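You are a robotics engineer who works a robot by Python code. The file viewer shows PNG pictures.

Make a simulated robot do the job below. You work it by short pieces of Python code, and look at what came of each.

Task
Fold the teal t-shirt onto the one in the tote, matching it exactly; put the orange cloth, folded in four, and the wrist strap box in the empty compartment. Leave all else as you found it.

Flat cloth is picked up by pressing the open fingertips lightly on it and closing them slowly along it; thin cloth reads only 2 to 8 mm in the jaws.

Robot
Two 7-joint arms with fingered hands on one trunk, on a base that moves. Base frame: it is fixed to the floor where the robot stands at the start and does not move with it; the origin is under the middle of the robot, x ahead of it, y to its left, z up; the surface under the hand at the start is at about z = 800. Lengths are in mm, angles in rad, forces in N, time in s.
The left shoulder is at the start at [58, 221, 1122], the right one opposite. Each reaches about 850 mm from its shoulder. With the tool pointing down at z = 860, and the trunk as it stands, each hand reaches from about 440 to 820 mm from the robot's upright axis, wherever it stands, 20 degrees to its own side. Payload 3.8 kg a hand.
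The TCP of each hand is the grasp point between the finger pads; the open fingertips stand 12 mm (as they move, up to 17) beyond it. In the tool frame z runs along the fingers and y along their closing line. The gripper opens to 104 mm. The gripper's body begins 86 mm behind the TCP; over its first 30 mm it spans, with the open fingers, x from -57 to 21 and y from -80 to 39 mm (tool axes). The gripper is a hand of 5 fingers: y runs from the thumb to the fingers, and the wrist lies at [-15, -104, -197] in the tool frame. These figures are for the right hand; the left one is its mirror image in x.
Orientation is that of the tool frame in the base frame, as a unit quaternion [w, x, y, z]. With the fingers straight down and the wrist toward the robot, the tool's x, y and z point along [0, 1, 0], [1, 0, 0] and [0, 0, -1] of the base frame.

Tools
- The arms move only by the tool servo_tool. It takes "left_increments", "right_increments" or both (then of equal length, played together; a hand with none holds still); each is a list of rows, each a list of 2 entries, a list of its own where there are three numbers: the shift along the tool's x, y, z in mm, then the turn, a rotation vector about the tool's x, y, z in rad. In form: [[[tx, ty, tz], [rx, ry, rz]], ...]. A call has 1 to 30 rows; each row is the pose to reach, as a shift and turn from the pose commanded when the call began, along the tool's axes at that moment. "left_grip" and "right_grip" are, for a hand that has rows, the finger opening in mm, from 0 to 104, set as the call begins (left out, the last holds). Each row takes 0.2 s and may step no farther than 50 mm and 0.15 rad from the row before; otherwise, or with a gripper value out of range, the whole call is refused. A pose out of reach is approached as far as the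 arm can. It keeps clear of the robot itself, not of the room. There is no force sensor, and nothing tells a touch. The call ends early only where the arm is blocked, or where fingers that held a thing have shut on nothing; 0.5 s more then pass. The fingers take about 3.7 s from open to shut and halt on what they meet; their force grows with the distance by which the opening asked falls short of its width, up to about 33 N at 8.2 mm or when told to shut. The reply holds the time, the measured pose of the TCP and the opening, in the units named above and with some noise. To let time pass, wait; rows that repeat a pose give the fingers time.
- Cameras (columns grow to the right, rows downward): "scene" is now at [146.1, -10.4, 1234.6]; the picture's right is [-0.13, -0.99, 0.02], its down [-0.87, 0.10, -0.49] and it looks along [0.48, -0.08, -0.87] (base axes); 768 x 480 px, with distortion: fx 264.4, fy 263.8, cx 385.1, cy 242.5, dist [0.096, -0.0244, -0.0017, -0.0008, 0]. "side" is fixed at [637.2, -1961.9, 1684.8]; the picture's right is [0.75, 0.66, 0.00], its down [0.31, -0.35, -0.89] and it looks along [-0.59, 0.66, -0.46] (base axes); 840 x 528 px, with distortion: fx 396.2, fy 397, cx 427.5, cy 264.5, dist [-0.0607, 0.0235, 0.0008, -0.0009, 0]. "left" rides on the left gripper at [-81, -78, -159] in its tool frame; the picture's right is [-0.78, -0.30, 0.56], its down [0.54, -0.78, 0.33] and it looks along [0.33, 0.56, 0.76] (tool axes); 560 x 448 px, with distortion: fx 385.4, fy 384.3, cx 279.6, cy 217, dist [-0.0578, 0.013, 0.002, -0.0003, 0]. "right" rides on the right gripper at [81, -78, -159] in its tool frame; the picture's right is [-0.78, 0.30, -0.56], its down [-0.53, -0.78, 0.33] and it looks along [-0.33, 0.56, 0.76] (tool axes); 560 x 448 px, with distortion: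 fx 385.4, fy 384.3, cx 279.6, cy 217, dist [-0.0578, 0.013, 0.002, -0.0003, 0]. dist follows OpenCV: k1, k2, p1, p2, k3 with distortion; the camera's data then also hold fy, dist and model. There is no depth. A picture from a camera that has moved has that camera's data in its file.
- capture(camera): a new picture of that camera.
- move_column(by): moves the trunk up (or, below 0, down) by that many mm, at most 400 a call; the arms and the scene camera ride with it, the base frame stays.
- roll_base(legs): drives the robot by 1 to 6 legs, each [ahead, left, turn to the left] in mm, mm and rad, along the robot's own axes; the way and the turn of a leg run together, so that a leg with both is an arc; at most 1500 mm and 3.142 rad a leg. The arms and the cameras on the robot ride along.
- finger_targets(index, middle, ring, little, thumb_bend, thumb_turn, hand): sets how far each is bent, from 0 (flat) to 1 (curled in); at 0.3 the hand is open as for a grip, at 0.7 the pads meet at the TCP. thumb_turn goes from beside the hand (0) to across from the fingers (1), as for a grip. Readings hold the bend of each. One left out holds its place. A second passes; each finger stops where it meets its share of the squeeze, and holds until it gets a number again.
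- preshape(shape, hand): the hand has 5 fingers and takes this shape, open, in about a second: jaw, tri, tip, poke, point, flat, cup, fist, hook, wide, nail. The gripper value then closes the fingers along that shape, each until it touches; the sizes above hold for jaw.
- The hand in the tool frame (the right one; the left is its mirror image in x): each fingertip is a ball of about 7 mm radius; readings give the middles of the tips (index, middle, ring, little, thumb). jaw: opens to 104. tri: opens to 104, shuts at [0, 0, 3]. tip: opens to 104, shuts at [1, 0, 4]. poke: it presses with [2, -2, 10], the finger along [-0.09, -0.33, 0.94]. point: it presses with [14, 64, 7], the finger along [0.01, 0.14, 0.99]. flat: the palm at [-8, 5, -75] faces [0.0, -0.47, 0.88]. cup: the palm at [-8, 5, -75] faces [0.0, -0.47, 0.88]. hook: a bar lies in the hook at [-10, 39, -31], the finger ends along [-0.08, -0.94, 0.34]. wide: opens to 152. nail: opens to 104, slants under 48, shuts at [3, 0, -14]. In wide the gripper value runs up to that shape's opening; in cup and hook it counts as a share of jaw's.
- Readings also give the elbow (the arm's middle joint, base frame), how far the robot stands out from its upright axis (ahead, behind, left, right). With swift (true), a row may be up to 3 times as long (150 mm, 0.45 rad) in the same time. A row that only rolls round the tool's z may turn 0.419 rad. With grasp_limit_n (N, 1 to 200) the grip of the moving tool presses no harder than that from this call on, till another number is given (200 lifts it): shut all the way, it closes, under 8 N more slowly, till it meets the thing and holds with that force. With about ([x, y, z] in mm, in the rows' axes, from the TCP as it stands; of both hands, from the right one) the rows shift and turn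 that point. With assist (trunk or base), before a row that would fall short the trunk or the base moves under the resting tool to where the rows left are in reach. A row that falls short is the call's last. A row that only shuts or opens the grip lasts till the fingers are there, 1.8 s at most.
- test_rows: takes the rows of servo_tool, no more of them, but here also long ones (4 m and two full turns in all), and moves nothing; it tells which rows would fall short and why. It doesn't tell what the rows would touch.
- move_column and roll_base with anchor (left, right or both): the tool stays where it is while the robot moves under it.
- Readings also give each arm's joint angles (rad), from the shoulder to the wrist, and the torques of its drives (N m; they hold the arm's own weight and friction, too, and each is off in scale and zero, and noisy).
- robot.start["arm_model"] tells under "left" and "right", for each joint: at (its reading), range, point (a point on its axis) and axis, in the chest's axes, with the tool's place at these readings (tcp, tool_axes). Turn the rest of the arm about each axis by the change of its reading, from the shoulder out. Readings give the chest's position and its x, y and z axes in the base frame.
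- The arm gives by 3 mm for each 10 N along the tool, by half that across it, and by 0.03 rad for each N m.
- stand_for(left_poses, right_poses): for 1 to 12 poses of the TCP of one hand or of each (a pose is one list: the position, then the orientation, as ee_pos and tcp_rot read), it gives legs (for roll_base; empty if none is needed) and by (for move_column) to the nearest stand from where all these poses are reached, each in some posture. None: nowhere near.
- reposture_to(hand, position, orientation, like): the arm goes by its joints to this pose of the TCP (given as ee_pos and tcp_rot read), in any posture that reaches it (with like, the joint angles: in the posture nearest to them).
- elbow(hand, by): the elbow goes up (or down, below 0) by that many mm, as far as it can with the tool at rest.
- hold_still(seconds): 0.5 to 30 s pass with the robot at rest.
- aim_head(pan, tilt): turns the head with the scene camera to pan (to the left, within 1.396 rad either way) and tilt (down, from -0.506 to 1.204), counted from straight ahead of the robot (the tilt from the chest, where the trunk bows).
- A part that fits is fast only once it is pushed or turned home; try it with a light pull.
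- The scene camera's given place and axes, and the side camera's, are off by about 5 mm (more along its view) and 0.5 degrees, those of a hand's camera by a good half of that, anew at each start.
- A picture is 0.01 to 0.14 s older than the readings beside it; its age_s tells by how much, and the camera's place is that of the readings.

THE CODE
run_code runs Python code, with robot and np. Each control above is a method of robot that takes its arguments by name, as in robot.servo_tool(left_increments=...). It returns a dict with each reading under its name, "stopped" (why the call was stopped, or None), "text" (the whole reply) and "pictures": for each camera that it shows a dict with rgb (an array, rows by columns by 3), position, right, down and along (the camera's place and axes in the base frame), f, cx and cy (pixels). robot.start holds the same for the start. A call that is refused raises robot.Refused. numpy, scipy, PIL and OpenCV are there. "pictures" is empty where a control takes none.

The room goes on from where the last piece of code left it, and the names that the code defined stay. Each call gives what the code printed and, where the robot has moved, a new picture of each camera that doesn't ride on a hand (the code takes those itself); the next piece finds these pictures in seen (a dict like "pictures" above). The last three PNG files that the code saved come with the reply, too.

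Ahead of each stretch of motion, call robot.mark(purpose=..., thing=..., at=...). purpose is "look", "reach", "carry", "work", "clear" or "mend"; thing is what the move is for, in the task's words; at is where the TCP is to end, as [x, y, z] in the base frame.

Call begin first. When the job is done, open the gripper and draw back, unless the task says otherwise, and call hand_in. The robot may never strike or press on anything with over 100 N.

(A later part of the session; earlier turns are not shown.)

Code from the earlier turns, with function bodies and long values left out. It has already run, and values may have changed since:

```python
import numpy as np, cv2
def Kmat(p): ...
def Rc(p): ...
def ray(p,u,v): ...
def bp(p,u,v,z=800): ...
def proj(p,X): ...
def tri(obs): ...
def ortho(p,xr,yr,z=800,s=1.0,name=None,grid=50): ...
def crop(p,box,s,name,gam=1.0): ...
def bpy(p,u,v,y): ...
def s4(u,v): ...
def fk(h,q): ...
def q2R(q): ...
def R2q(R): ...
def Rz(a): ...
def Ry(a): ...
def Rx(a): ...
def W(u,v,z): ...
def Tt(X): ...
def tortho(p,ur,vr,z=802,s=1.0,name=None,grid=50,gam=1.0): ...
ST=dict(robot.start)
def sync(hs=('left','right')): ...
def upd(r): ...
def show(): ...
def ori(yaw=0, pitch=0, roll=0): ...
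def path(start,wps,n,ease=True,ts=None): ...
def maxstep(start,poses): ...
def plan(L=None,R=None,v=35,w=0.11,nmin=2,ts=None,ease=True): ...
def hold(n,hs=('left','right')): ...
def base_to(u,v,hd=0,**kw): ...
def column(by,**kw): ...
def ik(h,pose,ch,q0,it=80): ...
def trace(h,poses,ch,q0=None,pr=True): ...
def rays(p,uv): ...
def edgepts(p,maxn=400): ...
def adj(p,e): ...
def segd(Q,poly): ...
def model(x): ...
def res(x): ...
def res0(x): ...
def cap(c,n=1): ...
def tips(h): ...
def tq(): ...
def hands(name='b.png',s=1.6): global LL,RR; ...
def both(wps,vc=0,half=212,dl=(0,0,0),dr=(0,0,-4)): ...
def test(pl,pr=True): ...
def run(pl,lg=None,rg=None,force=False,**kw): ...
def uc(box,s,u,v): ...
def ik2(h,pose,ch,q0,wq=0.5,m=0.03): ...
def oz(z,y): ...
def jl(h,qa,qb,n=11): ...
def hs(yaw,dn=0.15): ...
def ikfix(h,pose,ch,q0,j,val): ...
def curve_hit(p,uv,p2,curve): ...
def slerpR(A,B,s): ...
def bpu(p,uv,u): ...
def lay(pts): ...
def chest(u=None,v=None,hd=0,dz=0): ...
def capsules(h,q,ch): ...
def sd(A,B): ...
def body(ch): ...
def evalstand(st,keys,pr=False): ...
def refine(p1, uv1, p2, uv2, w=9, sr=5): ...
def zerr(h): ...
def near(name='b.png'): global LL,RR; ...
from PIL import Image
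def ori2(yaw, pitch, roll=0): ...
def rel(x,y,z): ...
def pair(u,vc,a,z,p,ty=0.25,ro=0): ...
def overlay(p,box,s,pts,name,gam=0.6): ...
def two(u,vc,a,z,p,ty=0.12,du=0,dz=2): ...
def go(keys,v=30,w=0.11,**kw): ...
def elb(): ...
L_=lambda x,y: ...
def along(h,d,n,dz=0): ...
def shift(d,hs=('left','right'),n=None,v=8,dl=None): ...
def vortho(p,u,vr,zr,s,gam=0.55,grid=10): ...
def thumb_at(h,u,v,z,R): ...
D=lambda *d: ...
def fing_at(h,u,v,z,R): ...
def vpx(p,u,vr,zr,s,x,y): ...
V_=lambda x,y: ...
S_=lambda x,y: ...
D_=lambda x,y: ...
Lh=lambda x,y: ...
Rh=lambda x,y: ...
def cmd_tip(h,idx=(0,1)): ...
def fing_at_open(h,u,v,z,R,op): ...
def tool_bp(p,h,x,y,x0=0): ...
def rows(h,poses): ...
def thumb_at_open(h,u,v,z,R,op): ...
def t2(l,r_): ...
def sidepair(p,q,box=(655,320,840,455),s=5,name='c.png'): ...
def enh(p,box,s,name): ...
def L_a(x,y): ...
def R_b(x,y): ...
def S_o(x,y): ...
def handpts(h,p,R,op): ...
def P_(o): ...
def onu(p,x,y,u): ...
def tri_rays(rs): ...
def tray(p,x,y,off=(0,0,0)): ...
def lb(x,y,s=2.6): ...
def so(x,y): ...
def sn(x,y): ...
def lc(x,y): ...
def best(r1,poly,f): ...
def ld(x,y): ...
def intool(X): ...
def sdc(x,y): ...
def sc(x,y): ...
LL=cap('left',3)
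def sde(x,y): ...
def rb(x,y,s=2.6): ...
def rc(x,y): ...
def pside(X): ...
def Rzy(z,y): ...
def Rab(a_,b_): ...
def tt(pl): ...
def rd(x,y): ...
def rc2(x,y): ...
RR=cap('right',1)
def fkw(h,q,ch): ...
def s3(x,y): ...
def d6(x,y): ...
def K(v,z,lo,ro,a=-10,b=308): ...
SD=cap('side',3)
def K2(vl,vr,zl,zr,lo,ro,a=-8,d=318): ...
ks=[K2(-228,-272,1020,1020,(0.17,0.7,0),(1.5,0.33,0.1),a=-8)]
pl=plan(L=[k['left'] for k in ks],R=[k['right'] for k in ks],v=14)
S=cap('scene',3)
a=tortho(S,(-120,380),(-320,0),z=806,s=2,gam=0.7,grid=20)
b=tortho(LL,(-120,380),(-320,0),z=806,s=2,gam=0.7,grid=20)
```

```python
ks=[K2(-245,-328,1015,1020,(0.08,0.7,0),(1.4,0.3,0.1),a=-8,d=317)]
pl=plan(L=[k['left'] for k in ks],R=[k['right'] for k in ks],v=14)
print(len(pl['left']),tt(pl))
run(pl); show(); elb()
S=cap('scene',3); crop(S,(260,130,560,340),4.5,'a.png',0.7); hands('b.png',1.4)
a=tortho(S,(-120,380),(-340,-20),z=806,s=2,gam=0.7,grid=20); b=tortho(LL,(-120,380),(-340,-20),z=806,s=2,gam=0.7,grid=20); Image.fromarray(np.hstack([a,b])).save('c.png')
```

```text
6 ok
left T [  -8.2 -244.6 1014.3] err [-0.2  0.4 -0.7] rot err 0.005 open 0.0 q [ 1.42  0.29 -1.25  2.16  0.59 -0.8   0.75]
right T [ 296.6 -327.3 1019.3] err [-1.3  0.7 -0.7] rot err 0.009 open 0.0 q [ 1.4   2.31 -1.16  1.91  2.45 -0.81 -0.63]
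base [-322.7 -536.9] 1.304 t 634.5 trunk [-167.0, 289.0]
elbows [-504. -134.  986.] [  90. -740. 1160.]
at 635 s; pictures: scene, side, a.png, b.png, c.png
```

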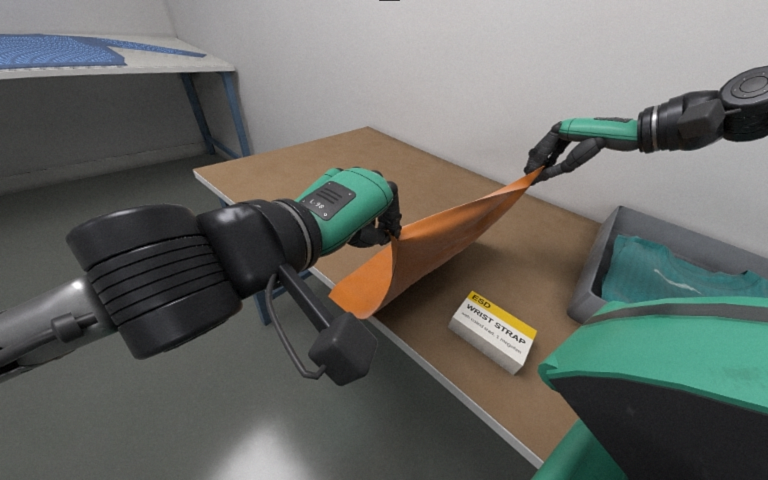

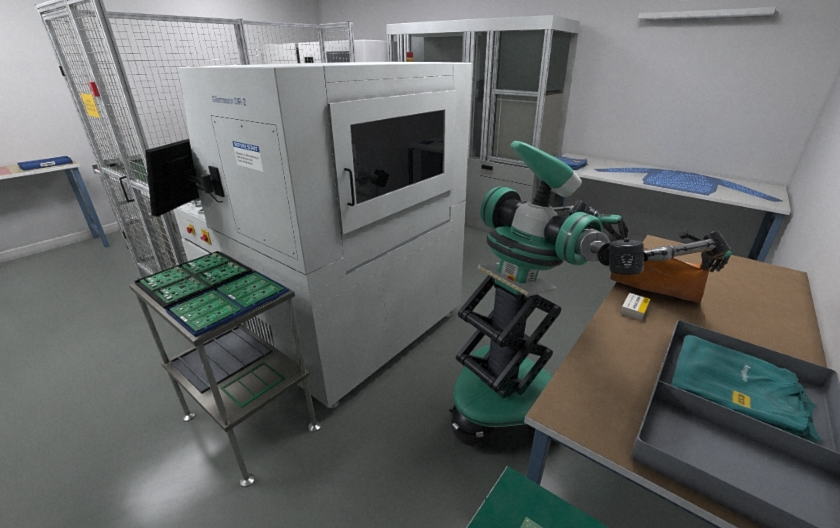

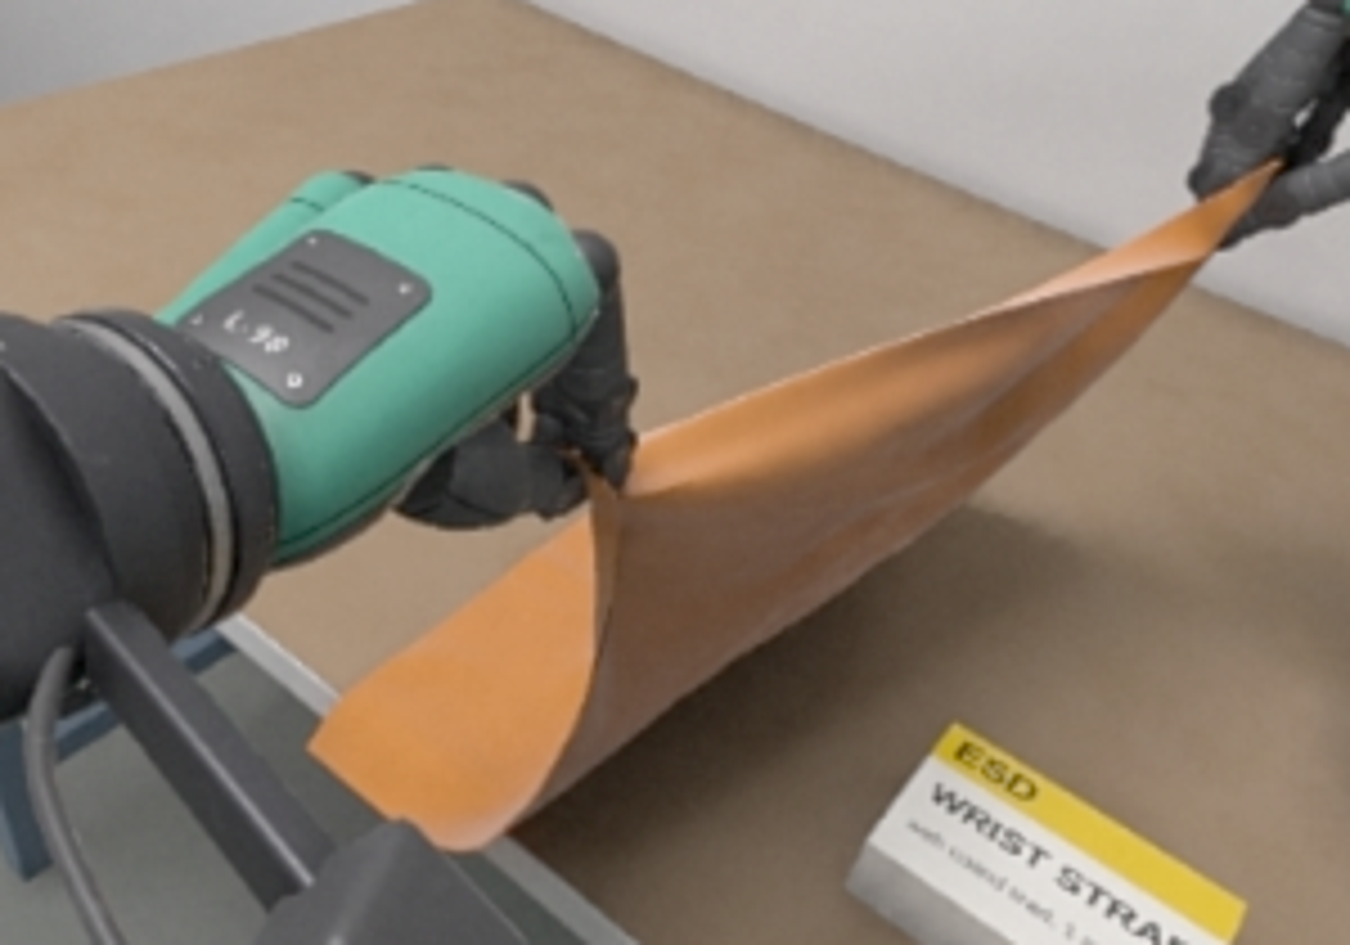

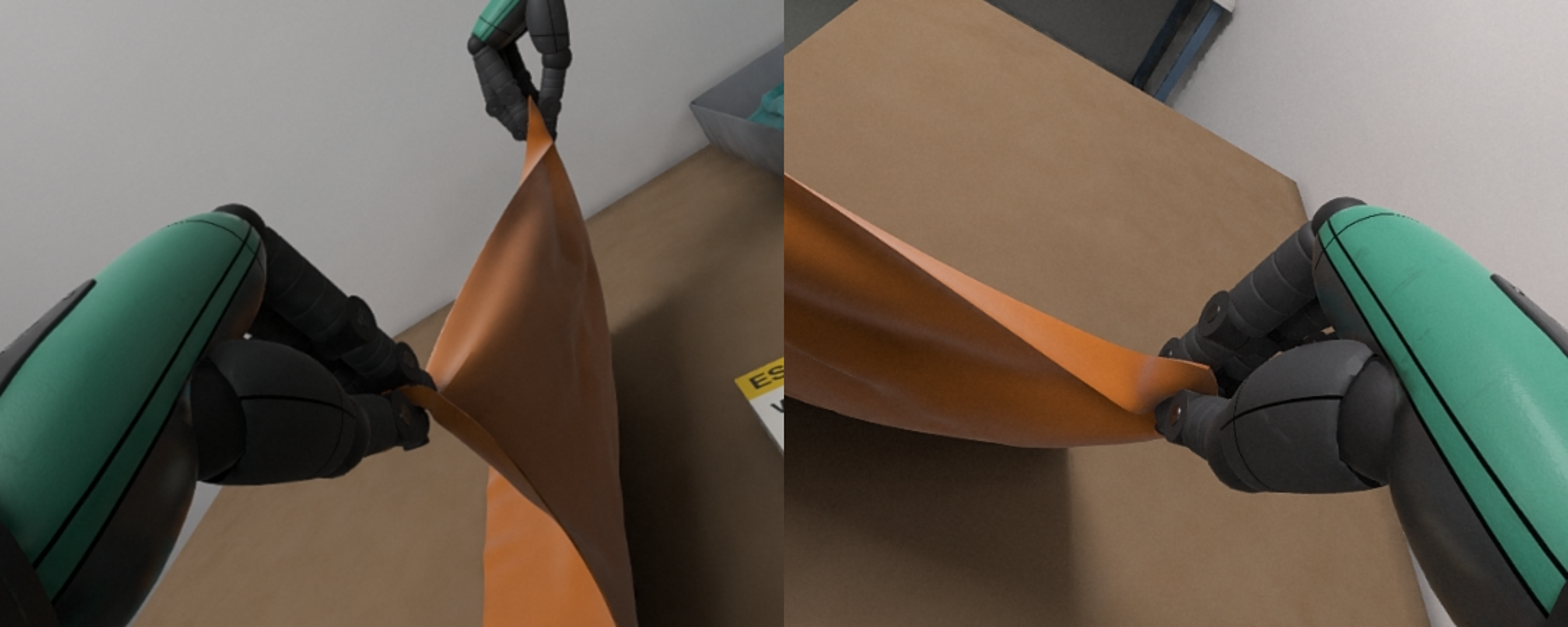

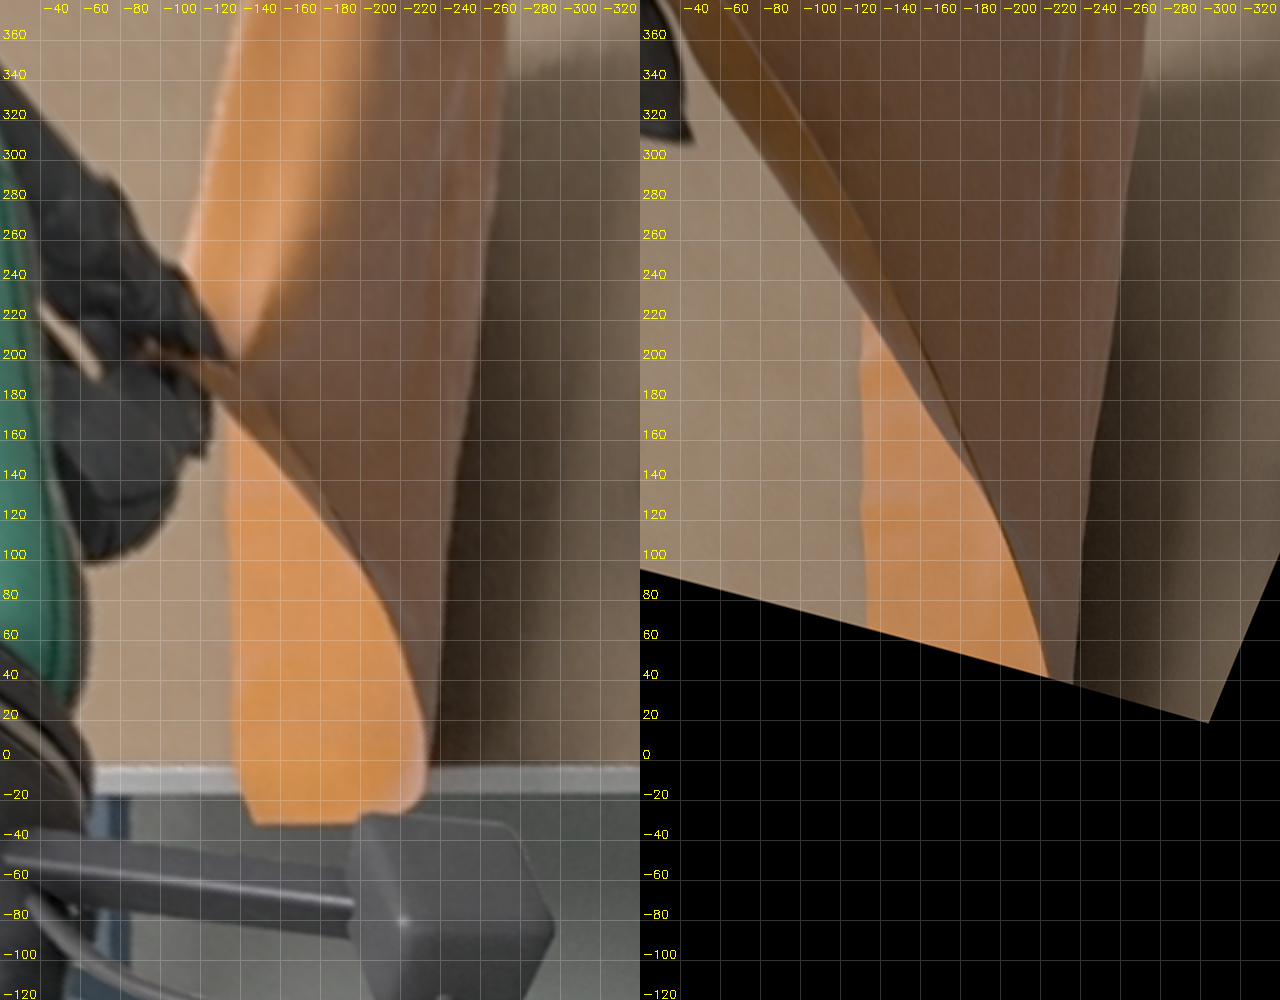

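```python
ks=[K2(-278,-298,972,972,(0.15,0.7,0),(1.52,0.28,0.1),a=-8),K2(-262,-268,945,945,(0.17,0.74,0),(1.55,0.22,0.08),a=-8),K2(-200,-200,905,905,(0.17,0.8,0),(1.57,0.15,0.05),a=-8)]
ke=[K2(-155,-155,860,860,(0.15,0.85,0),(1.55,0.05,0.0),a=-8),K2(-148,-148,822,822,(0.15,0.9,0),(1.5,0,0.0),a=-8)]
pl=plan(L=[k['left'] for k in ks],R=[k['right'] for k in ks],v=16)
pl2=plan(L=[k['left'] for k in ks+ke],R=[k['right'] for k in ks+ke],v=16)
print(len(pl['left']),tt(pl),tt(pl2))
ch=chest()
for h in('left','right'):
    q=np.array(ST[h+'_joint angles'])
    for k in ks+ke:
        q,e,pts=ik2(h,k[h],ch,q,wq=2); print(h,Tt(k[h][0]).round(),q.round(2),'elbow',Tt(pts[3]).round(),'wrist',Tt(pts[5]).round(),round(e,1))
```

```text
16 ok ok
left [  -8. -278.  972.] [ 1.27  0.23 -1.33  2.23  0.29 -0.93  0.86] elbow [-490. -153.  942.] wrist [-215. -294. 1056.] 0.0
left [  -8. -262.  945.] [ 1.18  0.28 -1.36  2.2   0.16 -0.82  0.87] elbow [-509. -165.  921.] wrist [-218. -283. 1020.] 0.0
left [  -8. -200.  905.] [ 1.12  0.39 -1.35  2.06  0.11 -0.53  0.85] elbow [-542. -172.  911.] wrist [-222. -222.  968.] 0.0
left [  -8. -155.  860.] [ 1.05  0.42 -1.34  1.88  0.06 -0.25  0.84] elbow [-554. -183.  899.] wrist [-225. -173.  912.] 0.0
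left [  -8. -148.  822.] [ 0.9   0.39 -1.27  1.77 -0.03 -0.1   0.78] elbow [-553. -211.  868.] wrist [-227. -166.  863.] 0.0
right [ 309. -298.  972.] [ 1.41  2.14 -1.25  1.79  2.45 -0.82 -0.78] elbow [ 126. -711. 1140.] wrist [ 332. -454. 1130.] 0.0
right [ 310. -268.  945.] [ 1.34  2.03 -1.22  1.75  2.36 -0.8  -0.74] elbow [ 148. -683. 1137.] wrist [ 335. -413. 1113.] 0.0
right [ 310. -200.  905.] [ 1.27  1.78 -1.14  1.63  2.11 -0.79 -0.57] elbow [ 182. -624. 1109.] wrist [ 334. -333. 1084.] 0.0
right [ 310. -155.  860.] [ 1.28  1.57 -1.14  1.53  1.82 -0.83 -0.39] elbow [ 196. -572. 1079.] wrist [ 323. -269. 1052.] 0.0
right [ 310. -148.  822.] [ 1.25  1.5  -1.18  1.49  1.73 -0.8  -0.3 ] elbow [ 198. -556. 1068.] wrist [ 318. -253. 1019.] 0.0
at 635 s; pictures: scene, side
```

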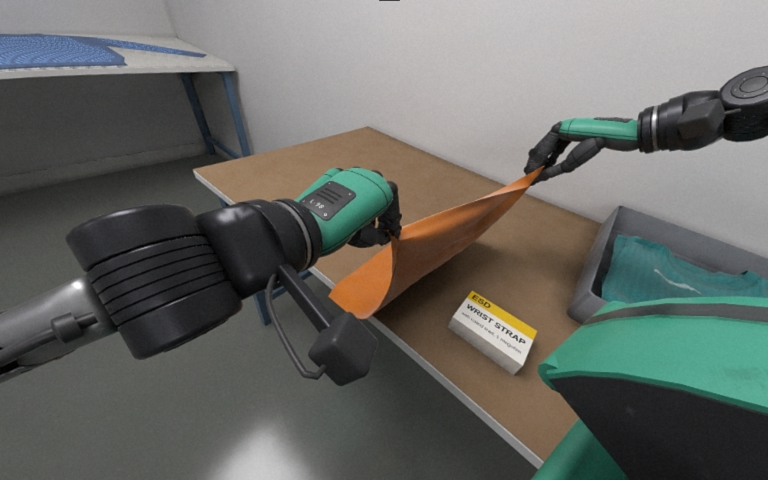

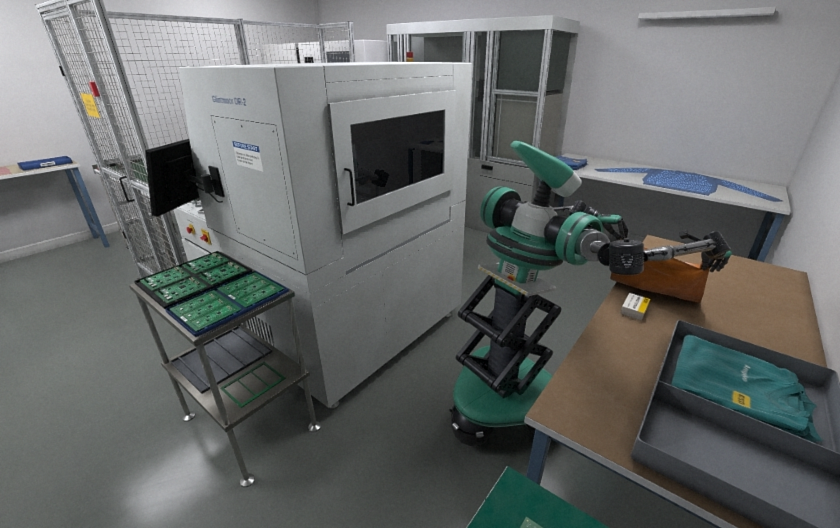

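```python
ks=[K2(-278,-298,972,972,(0.15,0.7,0),(1.52,0.28,0.1),a=-8),K2(-262,-268,945,945,(0.17,0.74,0),(1.55,0.22,0.08),a=-8),K2(-215,-215,914,914,(0.17,0.8,0),(1.57,0.17,0.05),a=-8),K2(-178,-178,878,878,(0.16,0.84,0),(1.57,0.1,0.03),a=-8)]
pl=plan(L=[k['left'] for k in ks],R=[k['right'] for k in ks],v=16)
run(pl); show(); elb()
S=cap('scene',3); crop(S,(260,170,560,380),4.5,'a.png',0.7); hands('b.png',1.4)
a=tortho(S,(-120,380),(-360,-40),z=806,s=1.8,gam=0.7,grid=20); b=tortho(LL,(-120,380),(-360,-40),z=806,s=1.8,gam=0.7,grid=20); c=tortho(RR,(-120,380),(-360,-40),z=806,s=1.8,gam=0.7,grid=20); Image.fromarray(np.hstack([a,b,c])).save('c.png')
```

```text
left T [  -7.9 -178.2  877.7] err [ 0.1 -0.2 -0.3] rot err 0.003 open 0.0 q [ 1.05  0.41 -1.34  1.97  0.05 -0.37  0.85]
right T [ 309.6 -178.1  878. ] err [-0.4 -0.1  0. ] rot err 0.007 open 0.0 q [ 1.2   1.68 -1.09  1.58  2.   -0.78 -0.51]
base [-322.7 -536.9] 1.304 t 639.1 trunk [-167.0, 289.0]
elbows [-551. -183.  899.] [ 191. -599. 1096.]
at 639 s; pictures: scene, side, a.png, b.png, c.png
```

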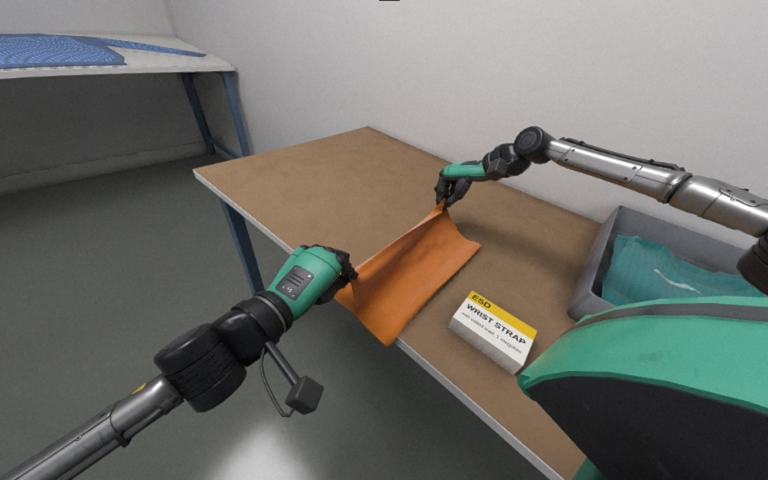

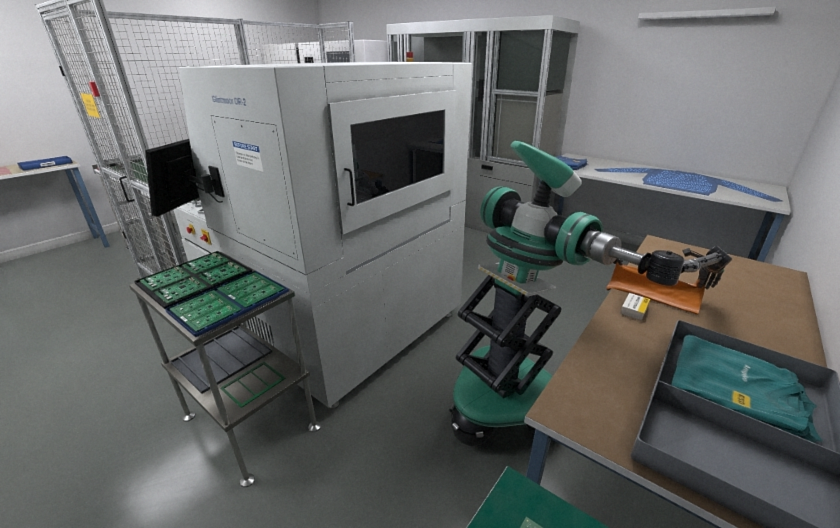

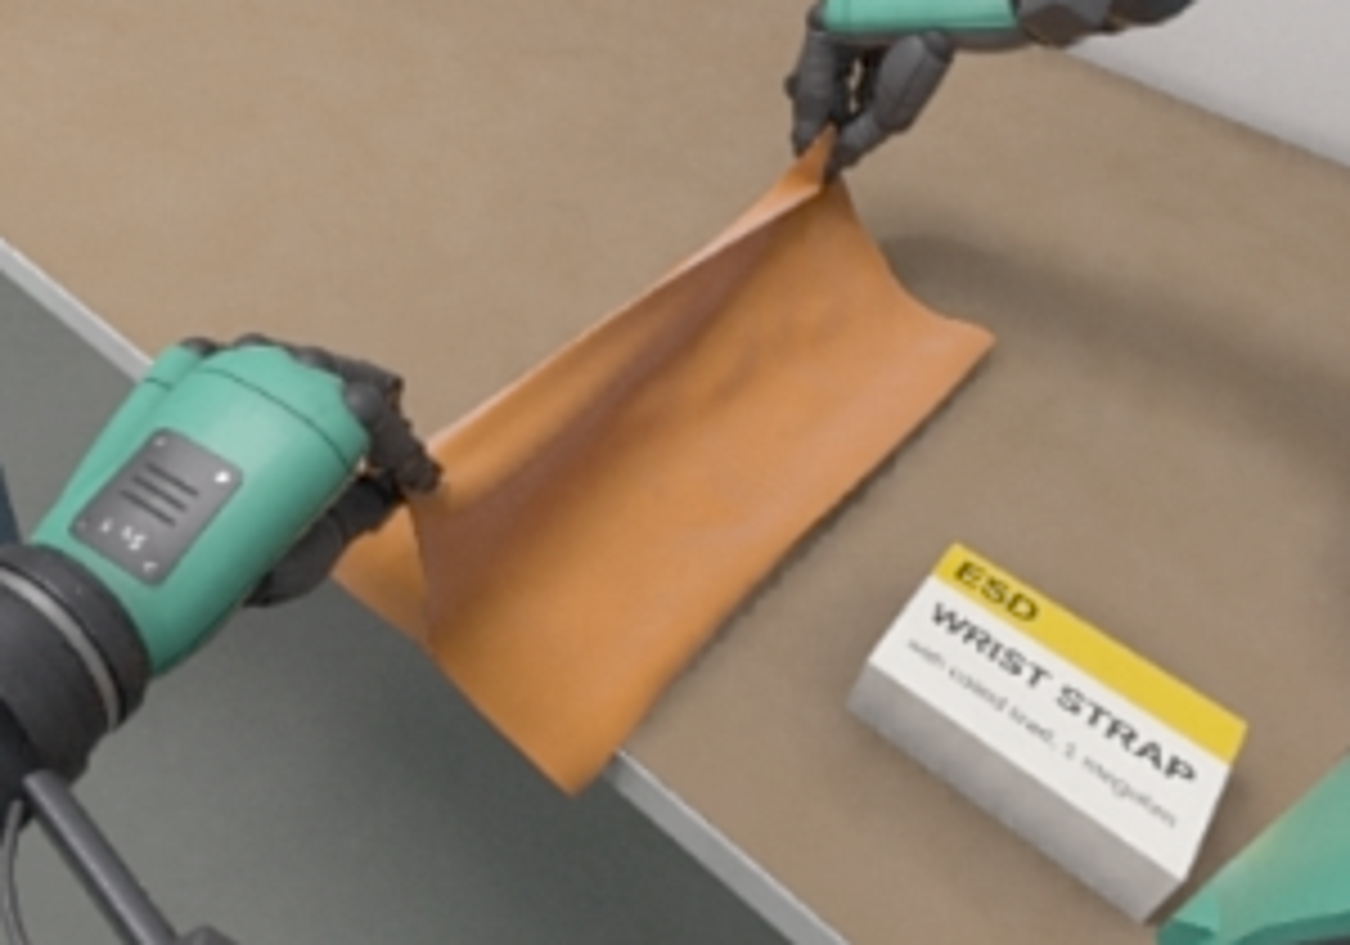

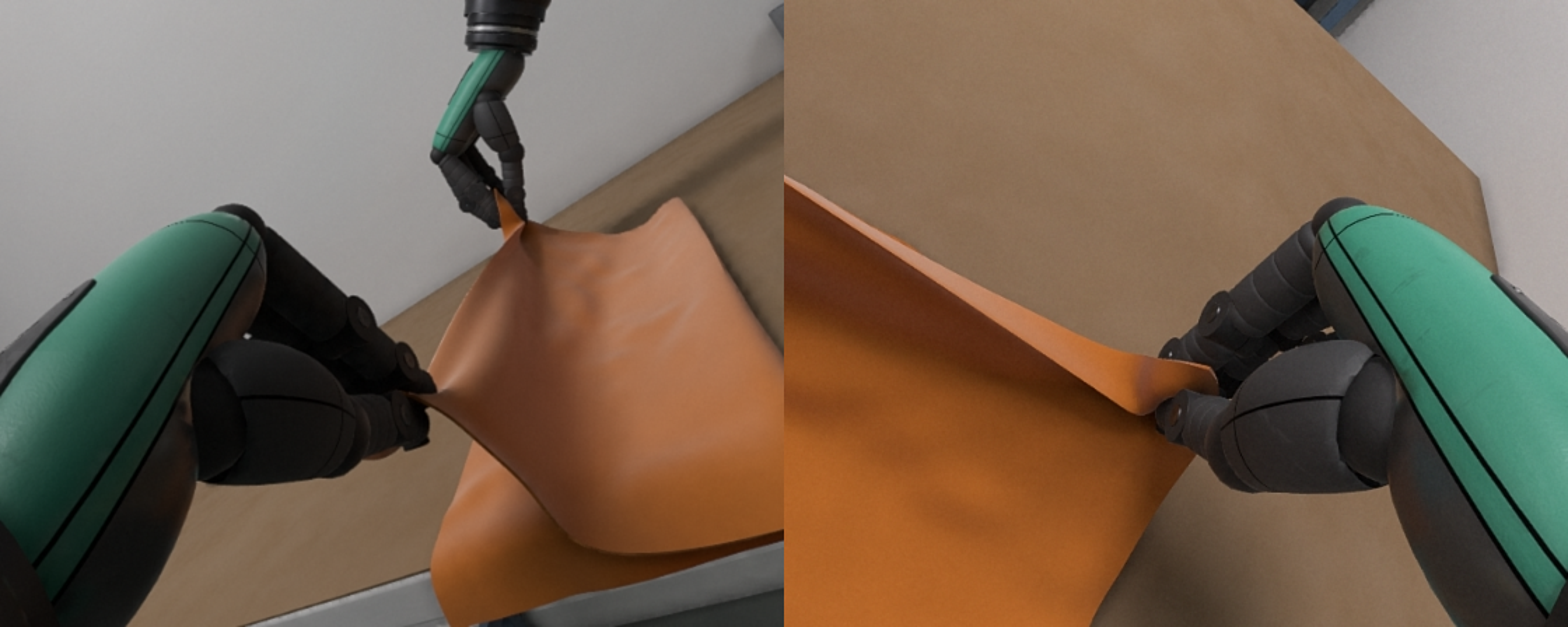

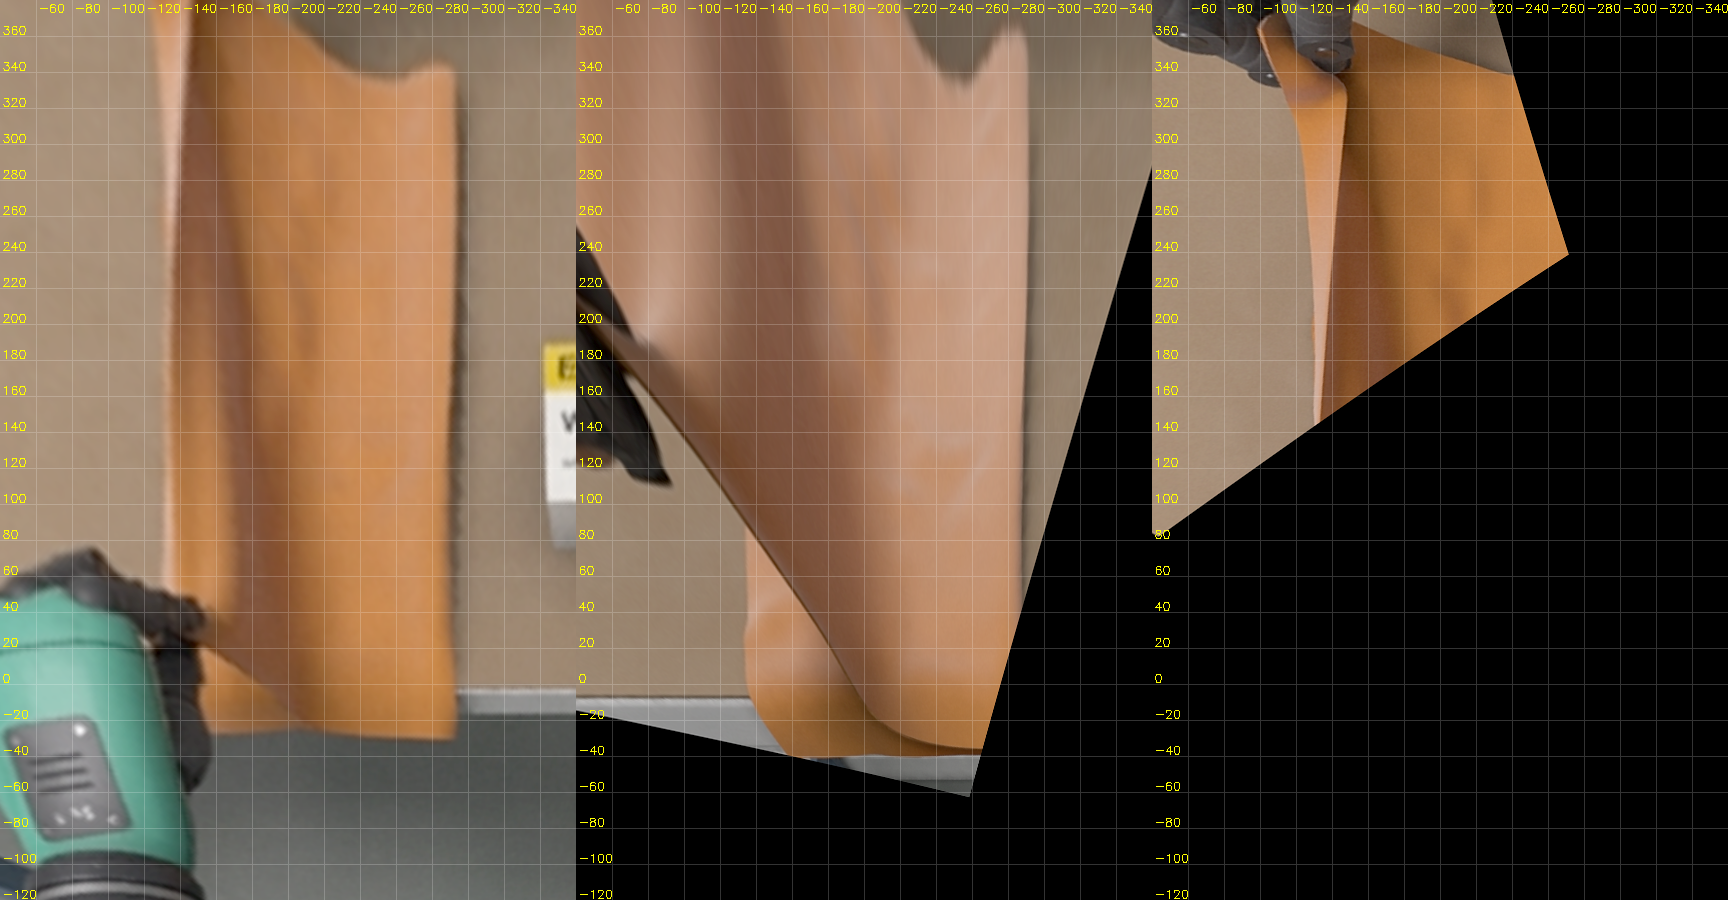

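```python
ks=[K2(-160,-162,850,850,(0.14,0.88,0),(1.56,0.04,0.01),a=-8),K2(-152,-156,824,822,(0.1,0.92,0),(1.55,0.0,0.0),a=-8)]
pl=plan(L=[k['left'] for k in ks],R=[k['right'] for k in ks],v=12)
run(pl); show(); elb()
S=cap('scene',3); crop(S,(280,190,520,380),5.5,'a.png',0.7); hands('b.png',1.4)
a=tortho(S,(-120,380),(-360,-40),z=808,s=1.8,gam=0.7,grid=20); b=tortho(LL,(-120,380),(-360,-40),z=808,s=1.8,gam=0.7,grid=20); c=tortho(RR,(-120,380),(-360,-40),z=808,s=1.8,gam=0.7,grid=20); Image.fromarray(np.hstack([a,b,c])).save('c.png')
```

```text
left T [  -8.  -152.4  824.3] err [-0.  -0.4  0.3] rot err 0.003 open 0.0 q [ 0.93  0.4  -1.3   1.75 -0.03 -0.04  0.81]
right T [ 309.5 -155.9  821.7] err [-0.4  0.1 -0.3] rot err 0.006 open 0.0 q [ 1.16  1.52 -1.09  1.49  1.79 -0.8  -0.39]
base [-322.7 -536.9] 1.304 t 641.0 trunk [-167.0, 289.0]
elbows [-555. -206.  874.] [ 197. -562. 1069.]
at 641 s; pictures: scene, side, a.png, b.png, c.png
```

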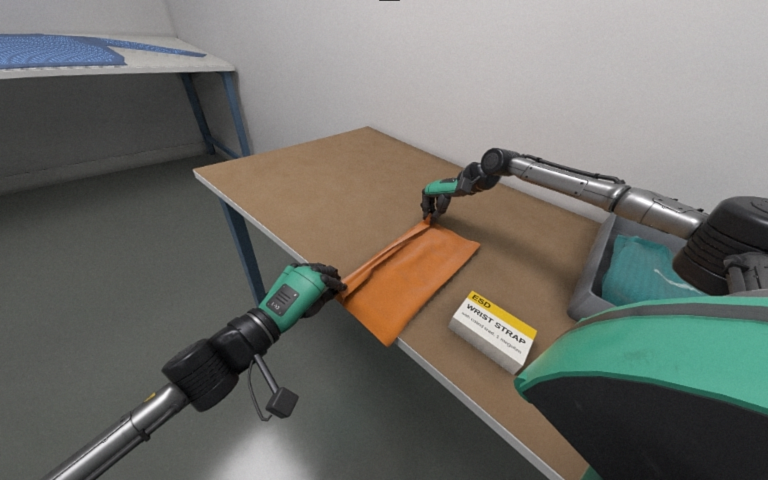

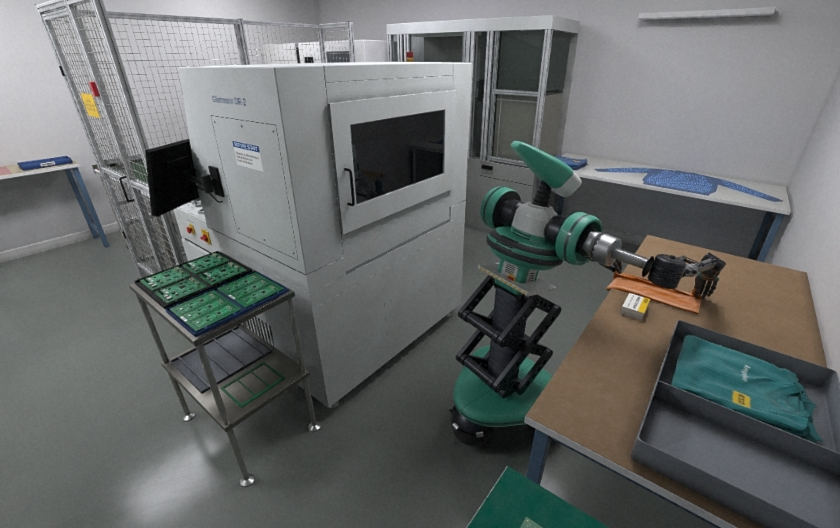

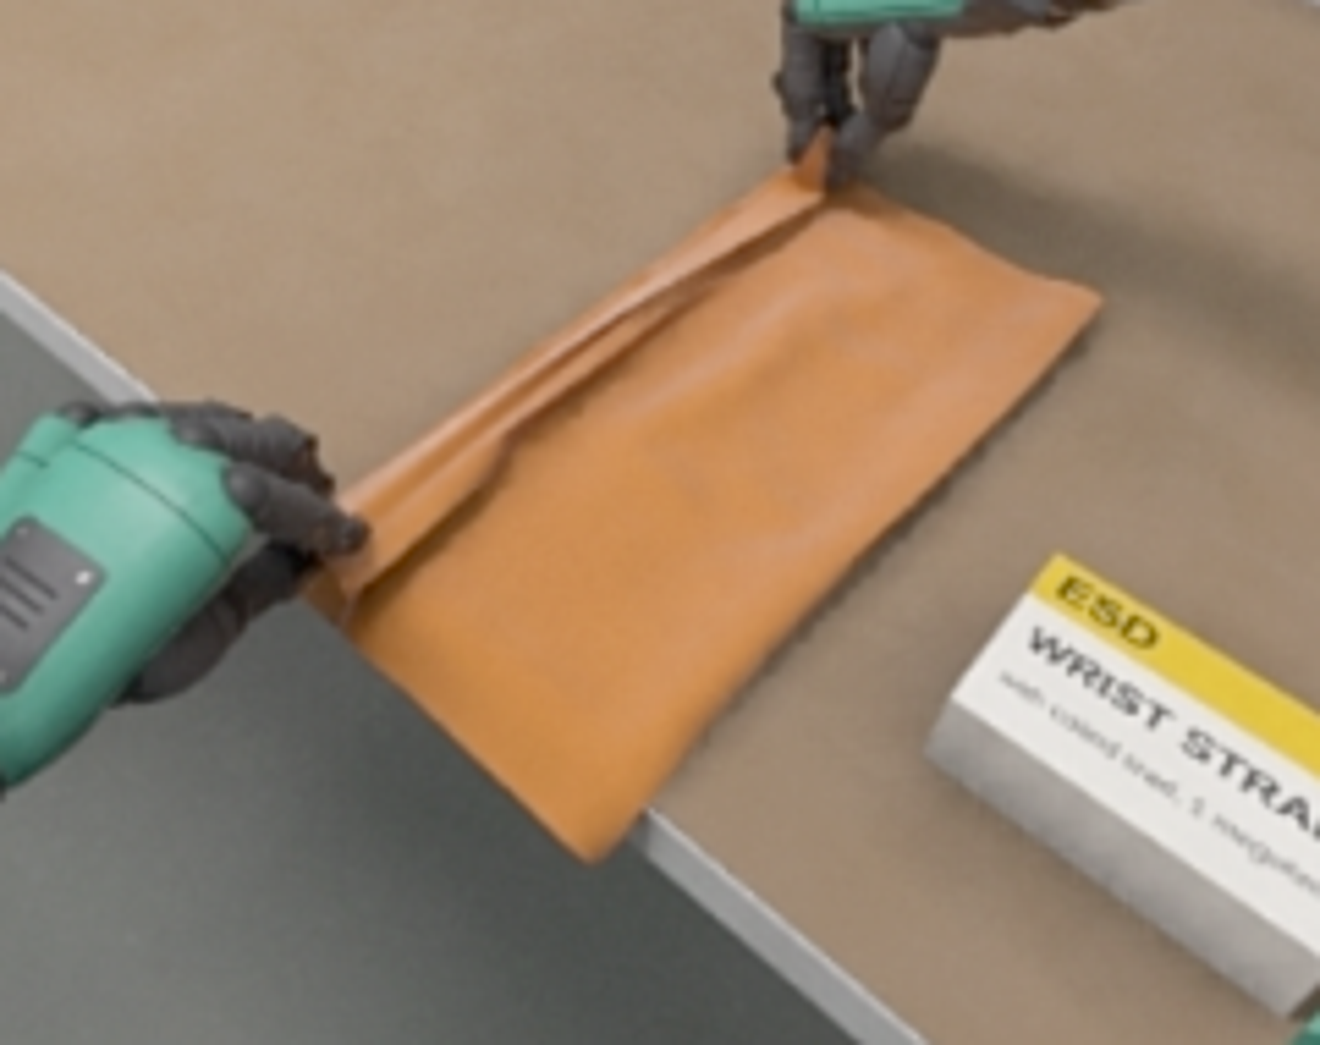

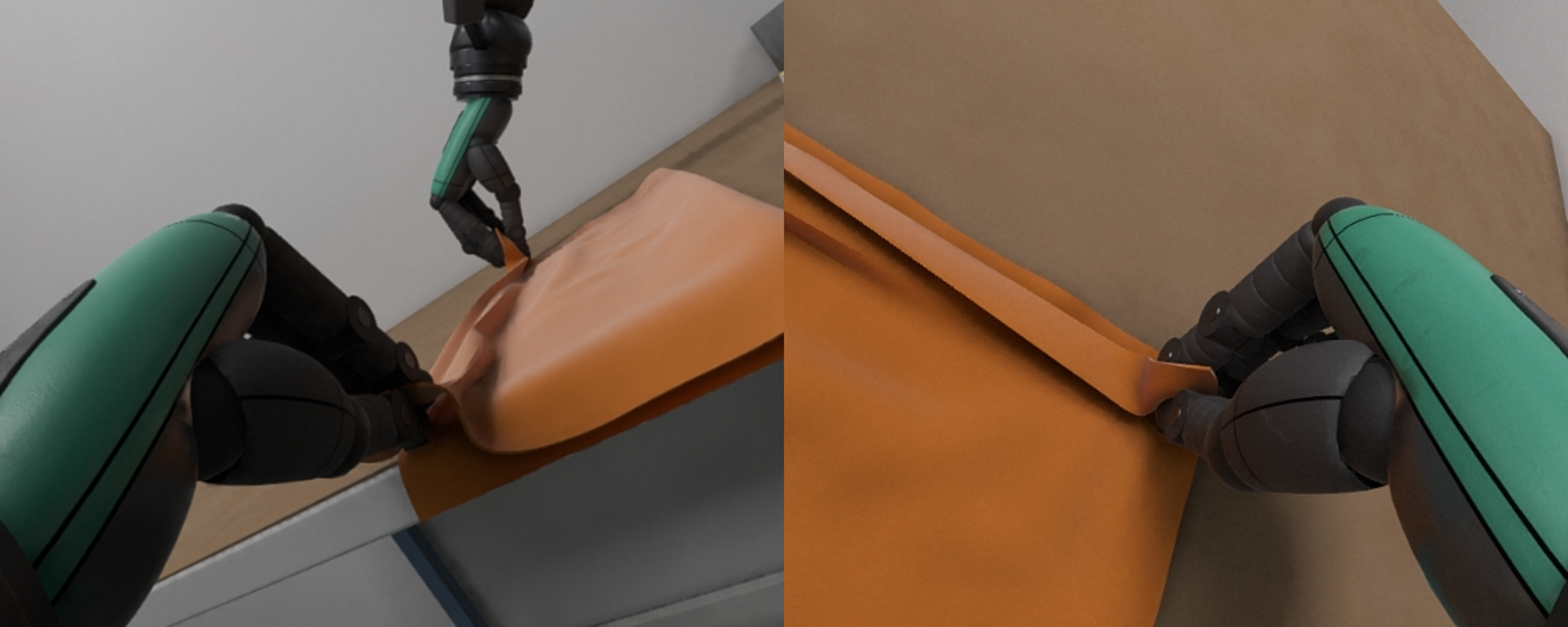

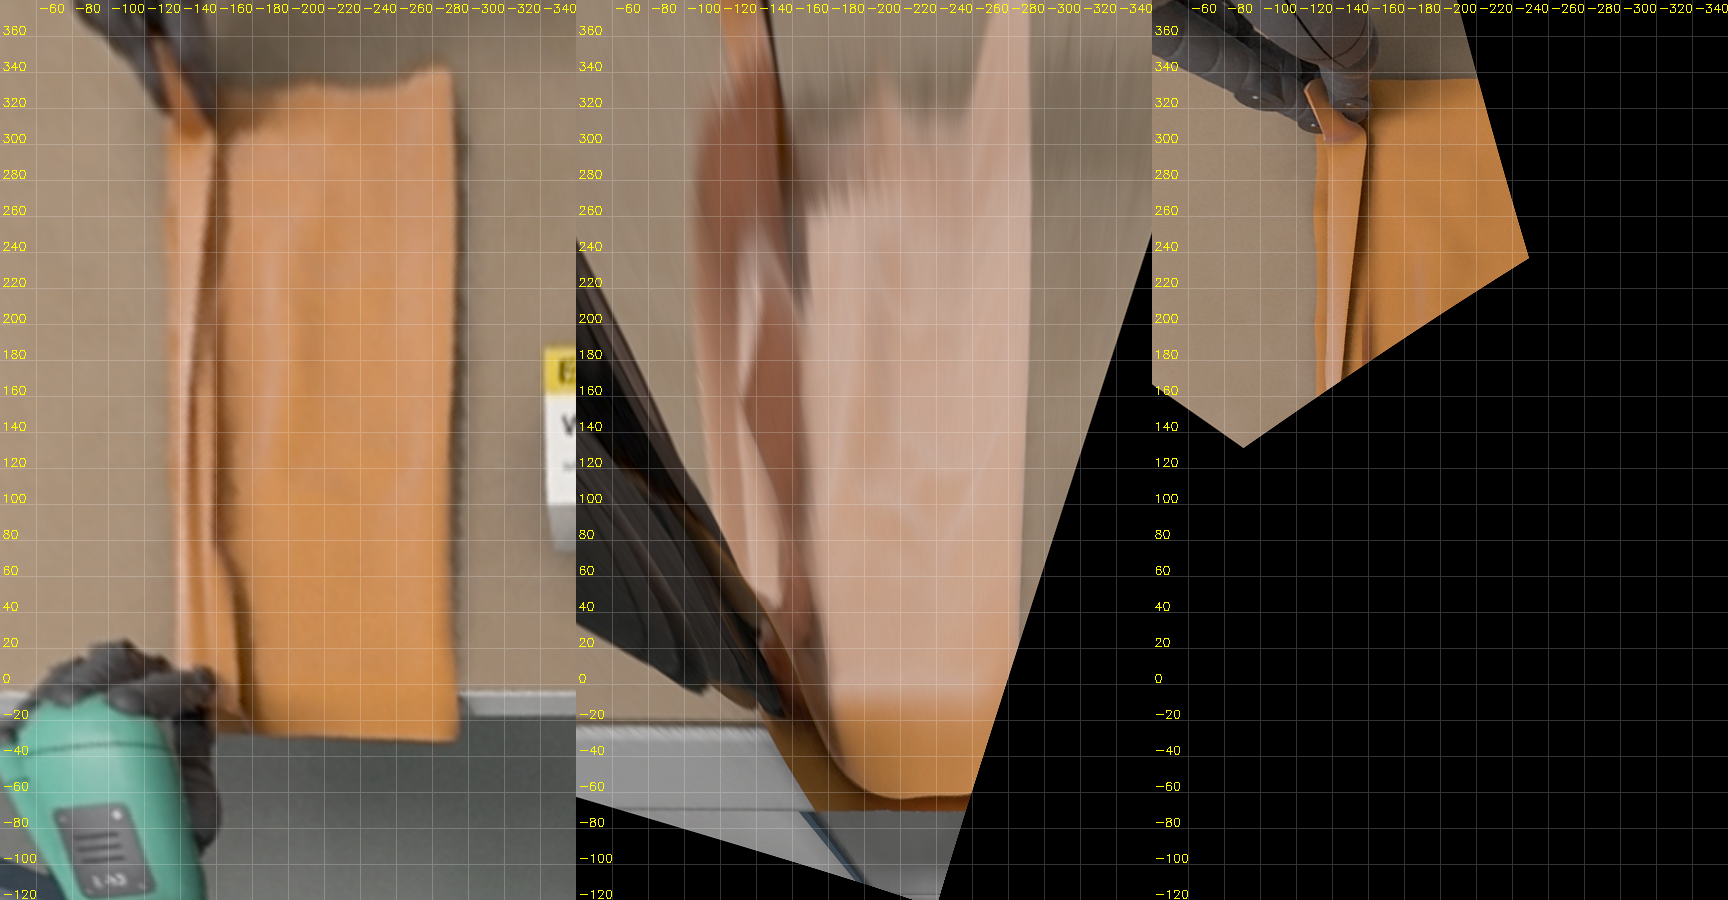

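```python
def KK(v,z,s): # s: 0 at the end pose, 1 over the fold
    return K2(v,v-2,z,z,(0.1+0.03*s,0.92-0.2*s,0),(1.55,0.25*s,0.08*s),a=-8,d=319)
ks=[KK(-195,915,0.5),KK(-265,962,0.9),KK(-306,957,1.0),KK(-277,927,0.8),KK(-234,893,0.55),KK(-192,859,0.25)]
pl=plan(L=[k['left'] for k in ks],R=[k['right'] for k in ks],v=19)
print(len(pl['left']),tt(pl))
if tt(pl)=='ok':
    robot.mark(purpose='mend',thing='orange cloth',at=W(310,-156,822).round().tolist())
    run(pl); show(); elb()
    S=cap('scene',3); crop(S,(280,190,520,380),5.5,'a.png',0.7); hands('b.png',1.4)
    a=tortho(S,(-120,380),(-360,-40),z=808,s=1.8,gam=0.7,grid=20); c=tortho(RR,(-120,380),(-360,-40),z=808,s=1.8,gam=0.7,grid=20); Image.fromarray(np.hstack([a,c])).save('c.png')
```

```text
36 ok
left T [  -8.  -192.6  858.4] err [-0.  -0.6 -0.6] rot err 0.007 open 0.0 q [ 1.03  0.42 -1.39  1.94 -0.13 -0.27  1.  ]
right T [ 309.9 -194.7  858.9] err [-1.1 -0.7 -0.1] rot err 0.001 open 0.0 q [ 1.19  1.71 -1.14  1.61  1.97 -0.76 -0.49]
base [-322.7 -536.9] 1.304 t 649.3 trunk [-167.0, 289.0]
elbows [-555. -186.  896.] [ 188. -606. 1100.]
at 649 s; pictures: scene, side, a.png, b.png, c.png
```

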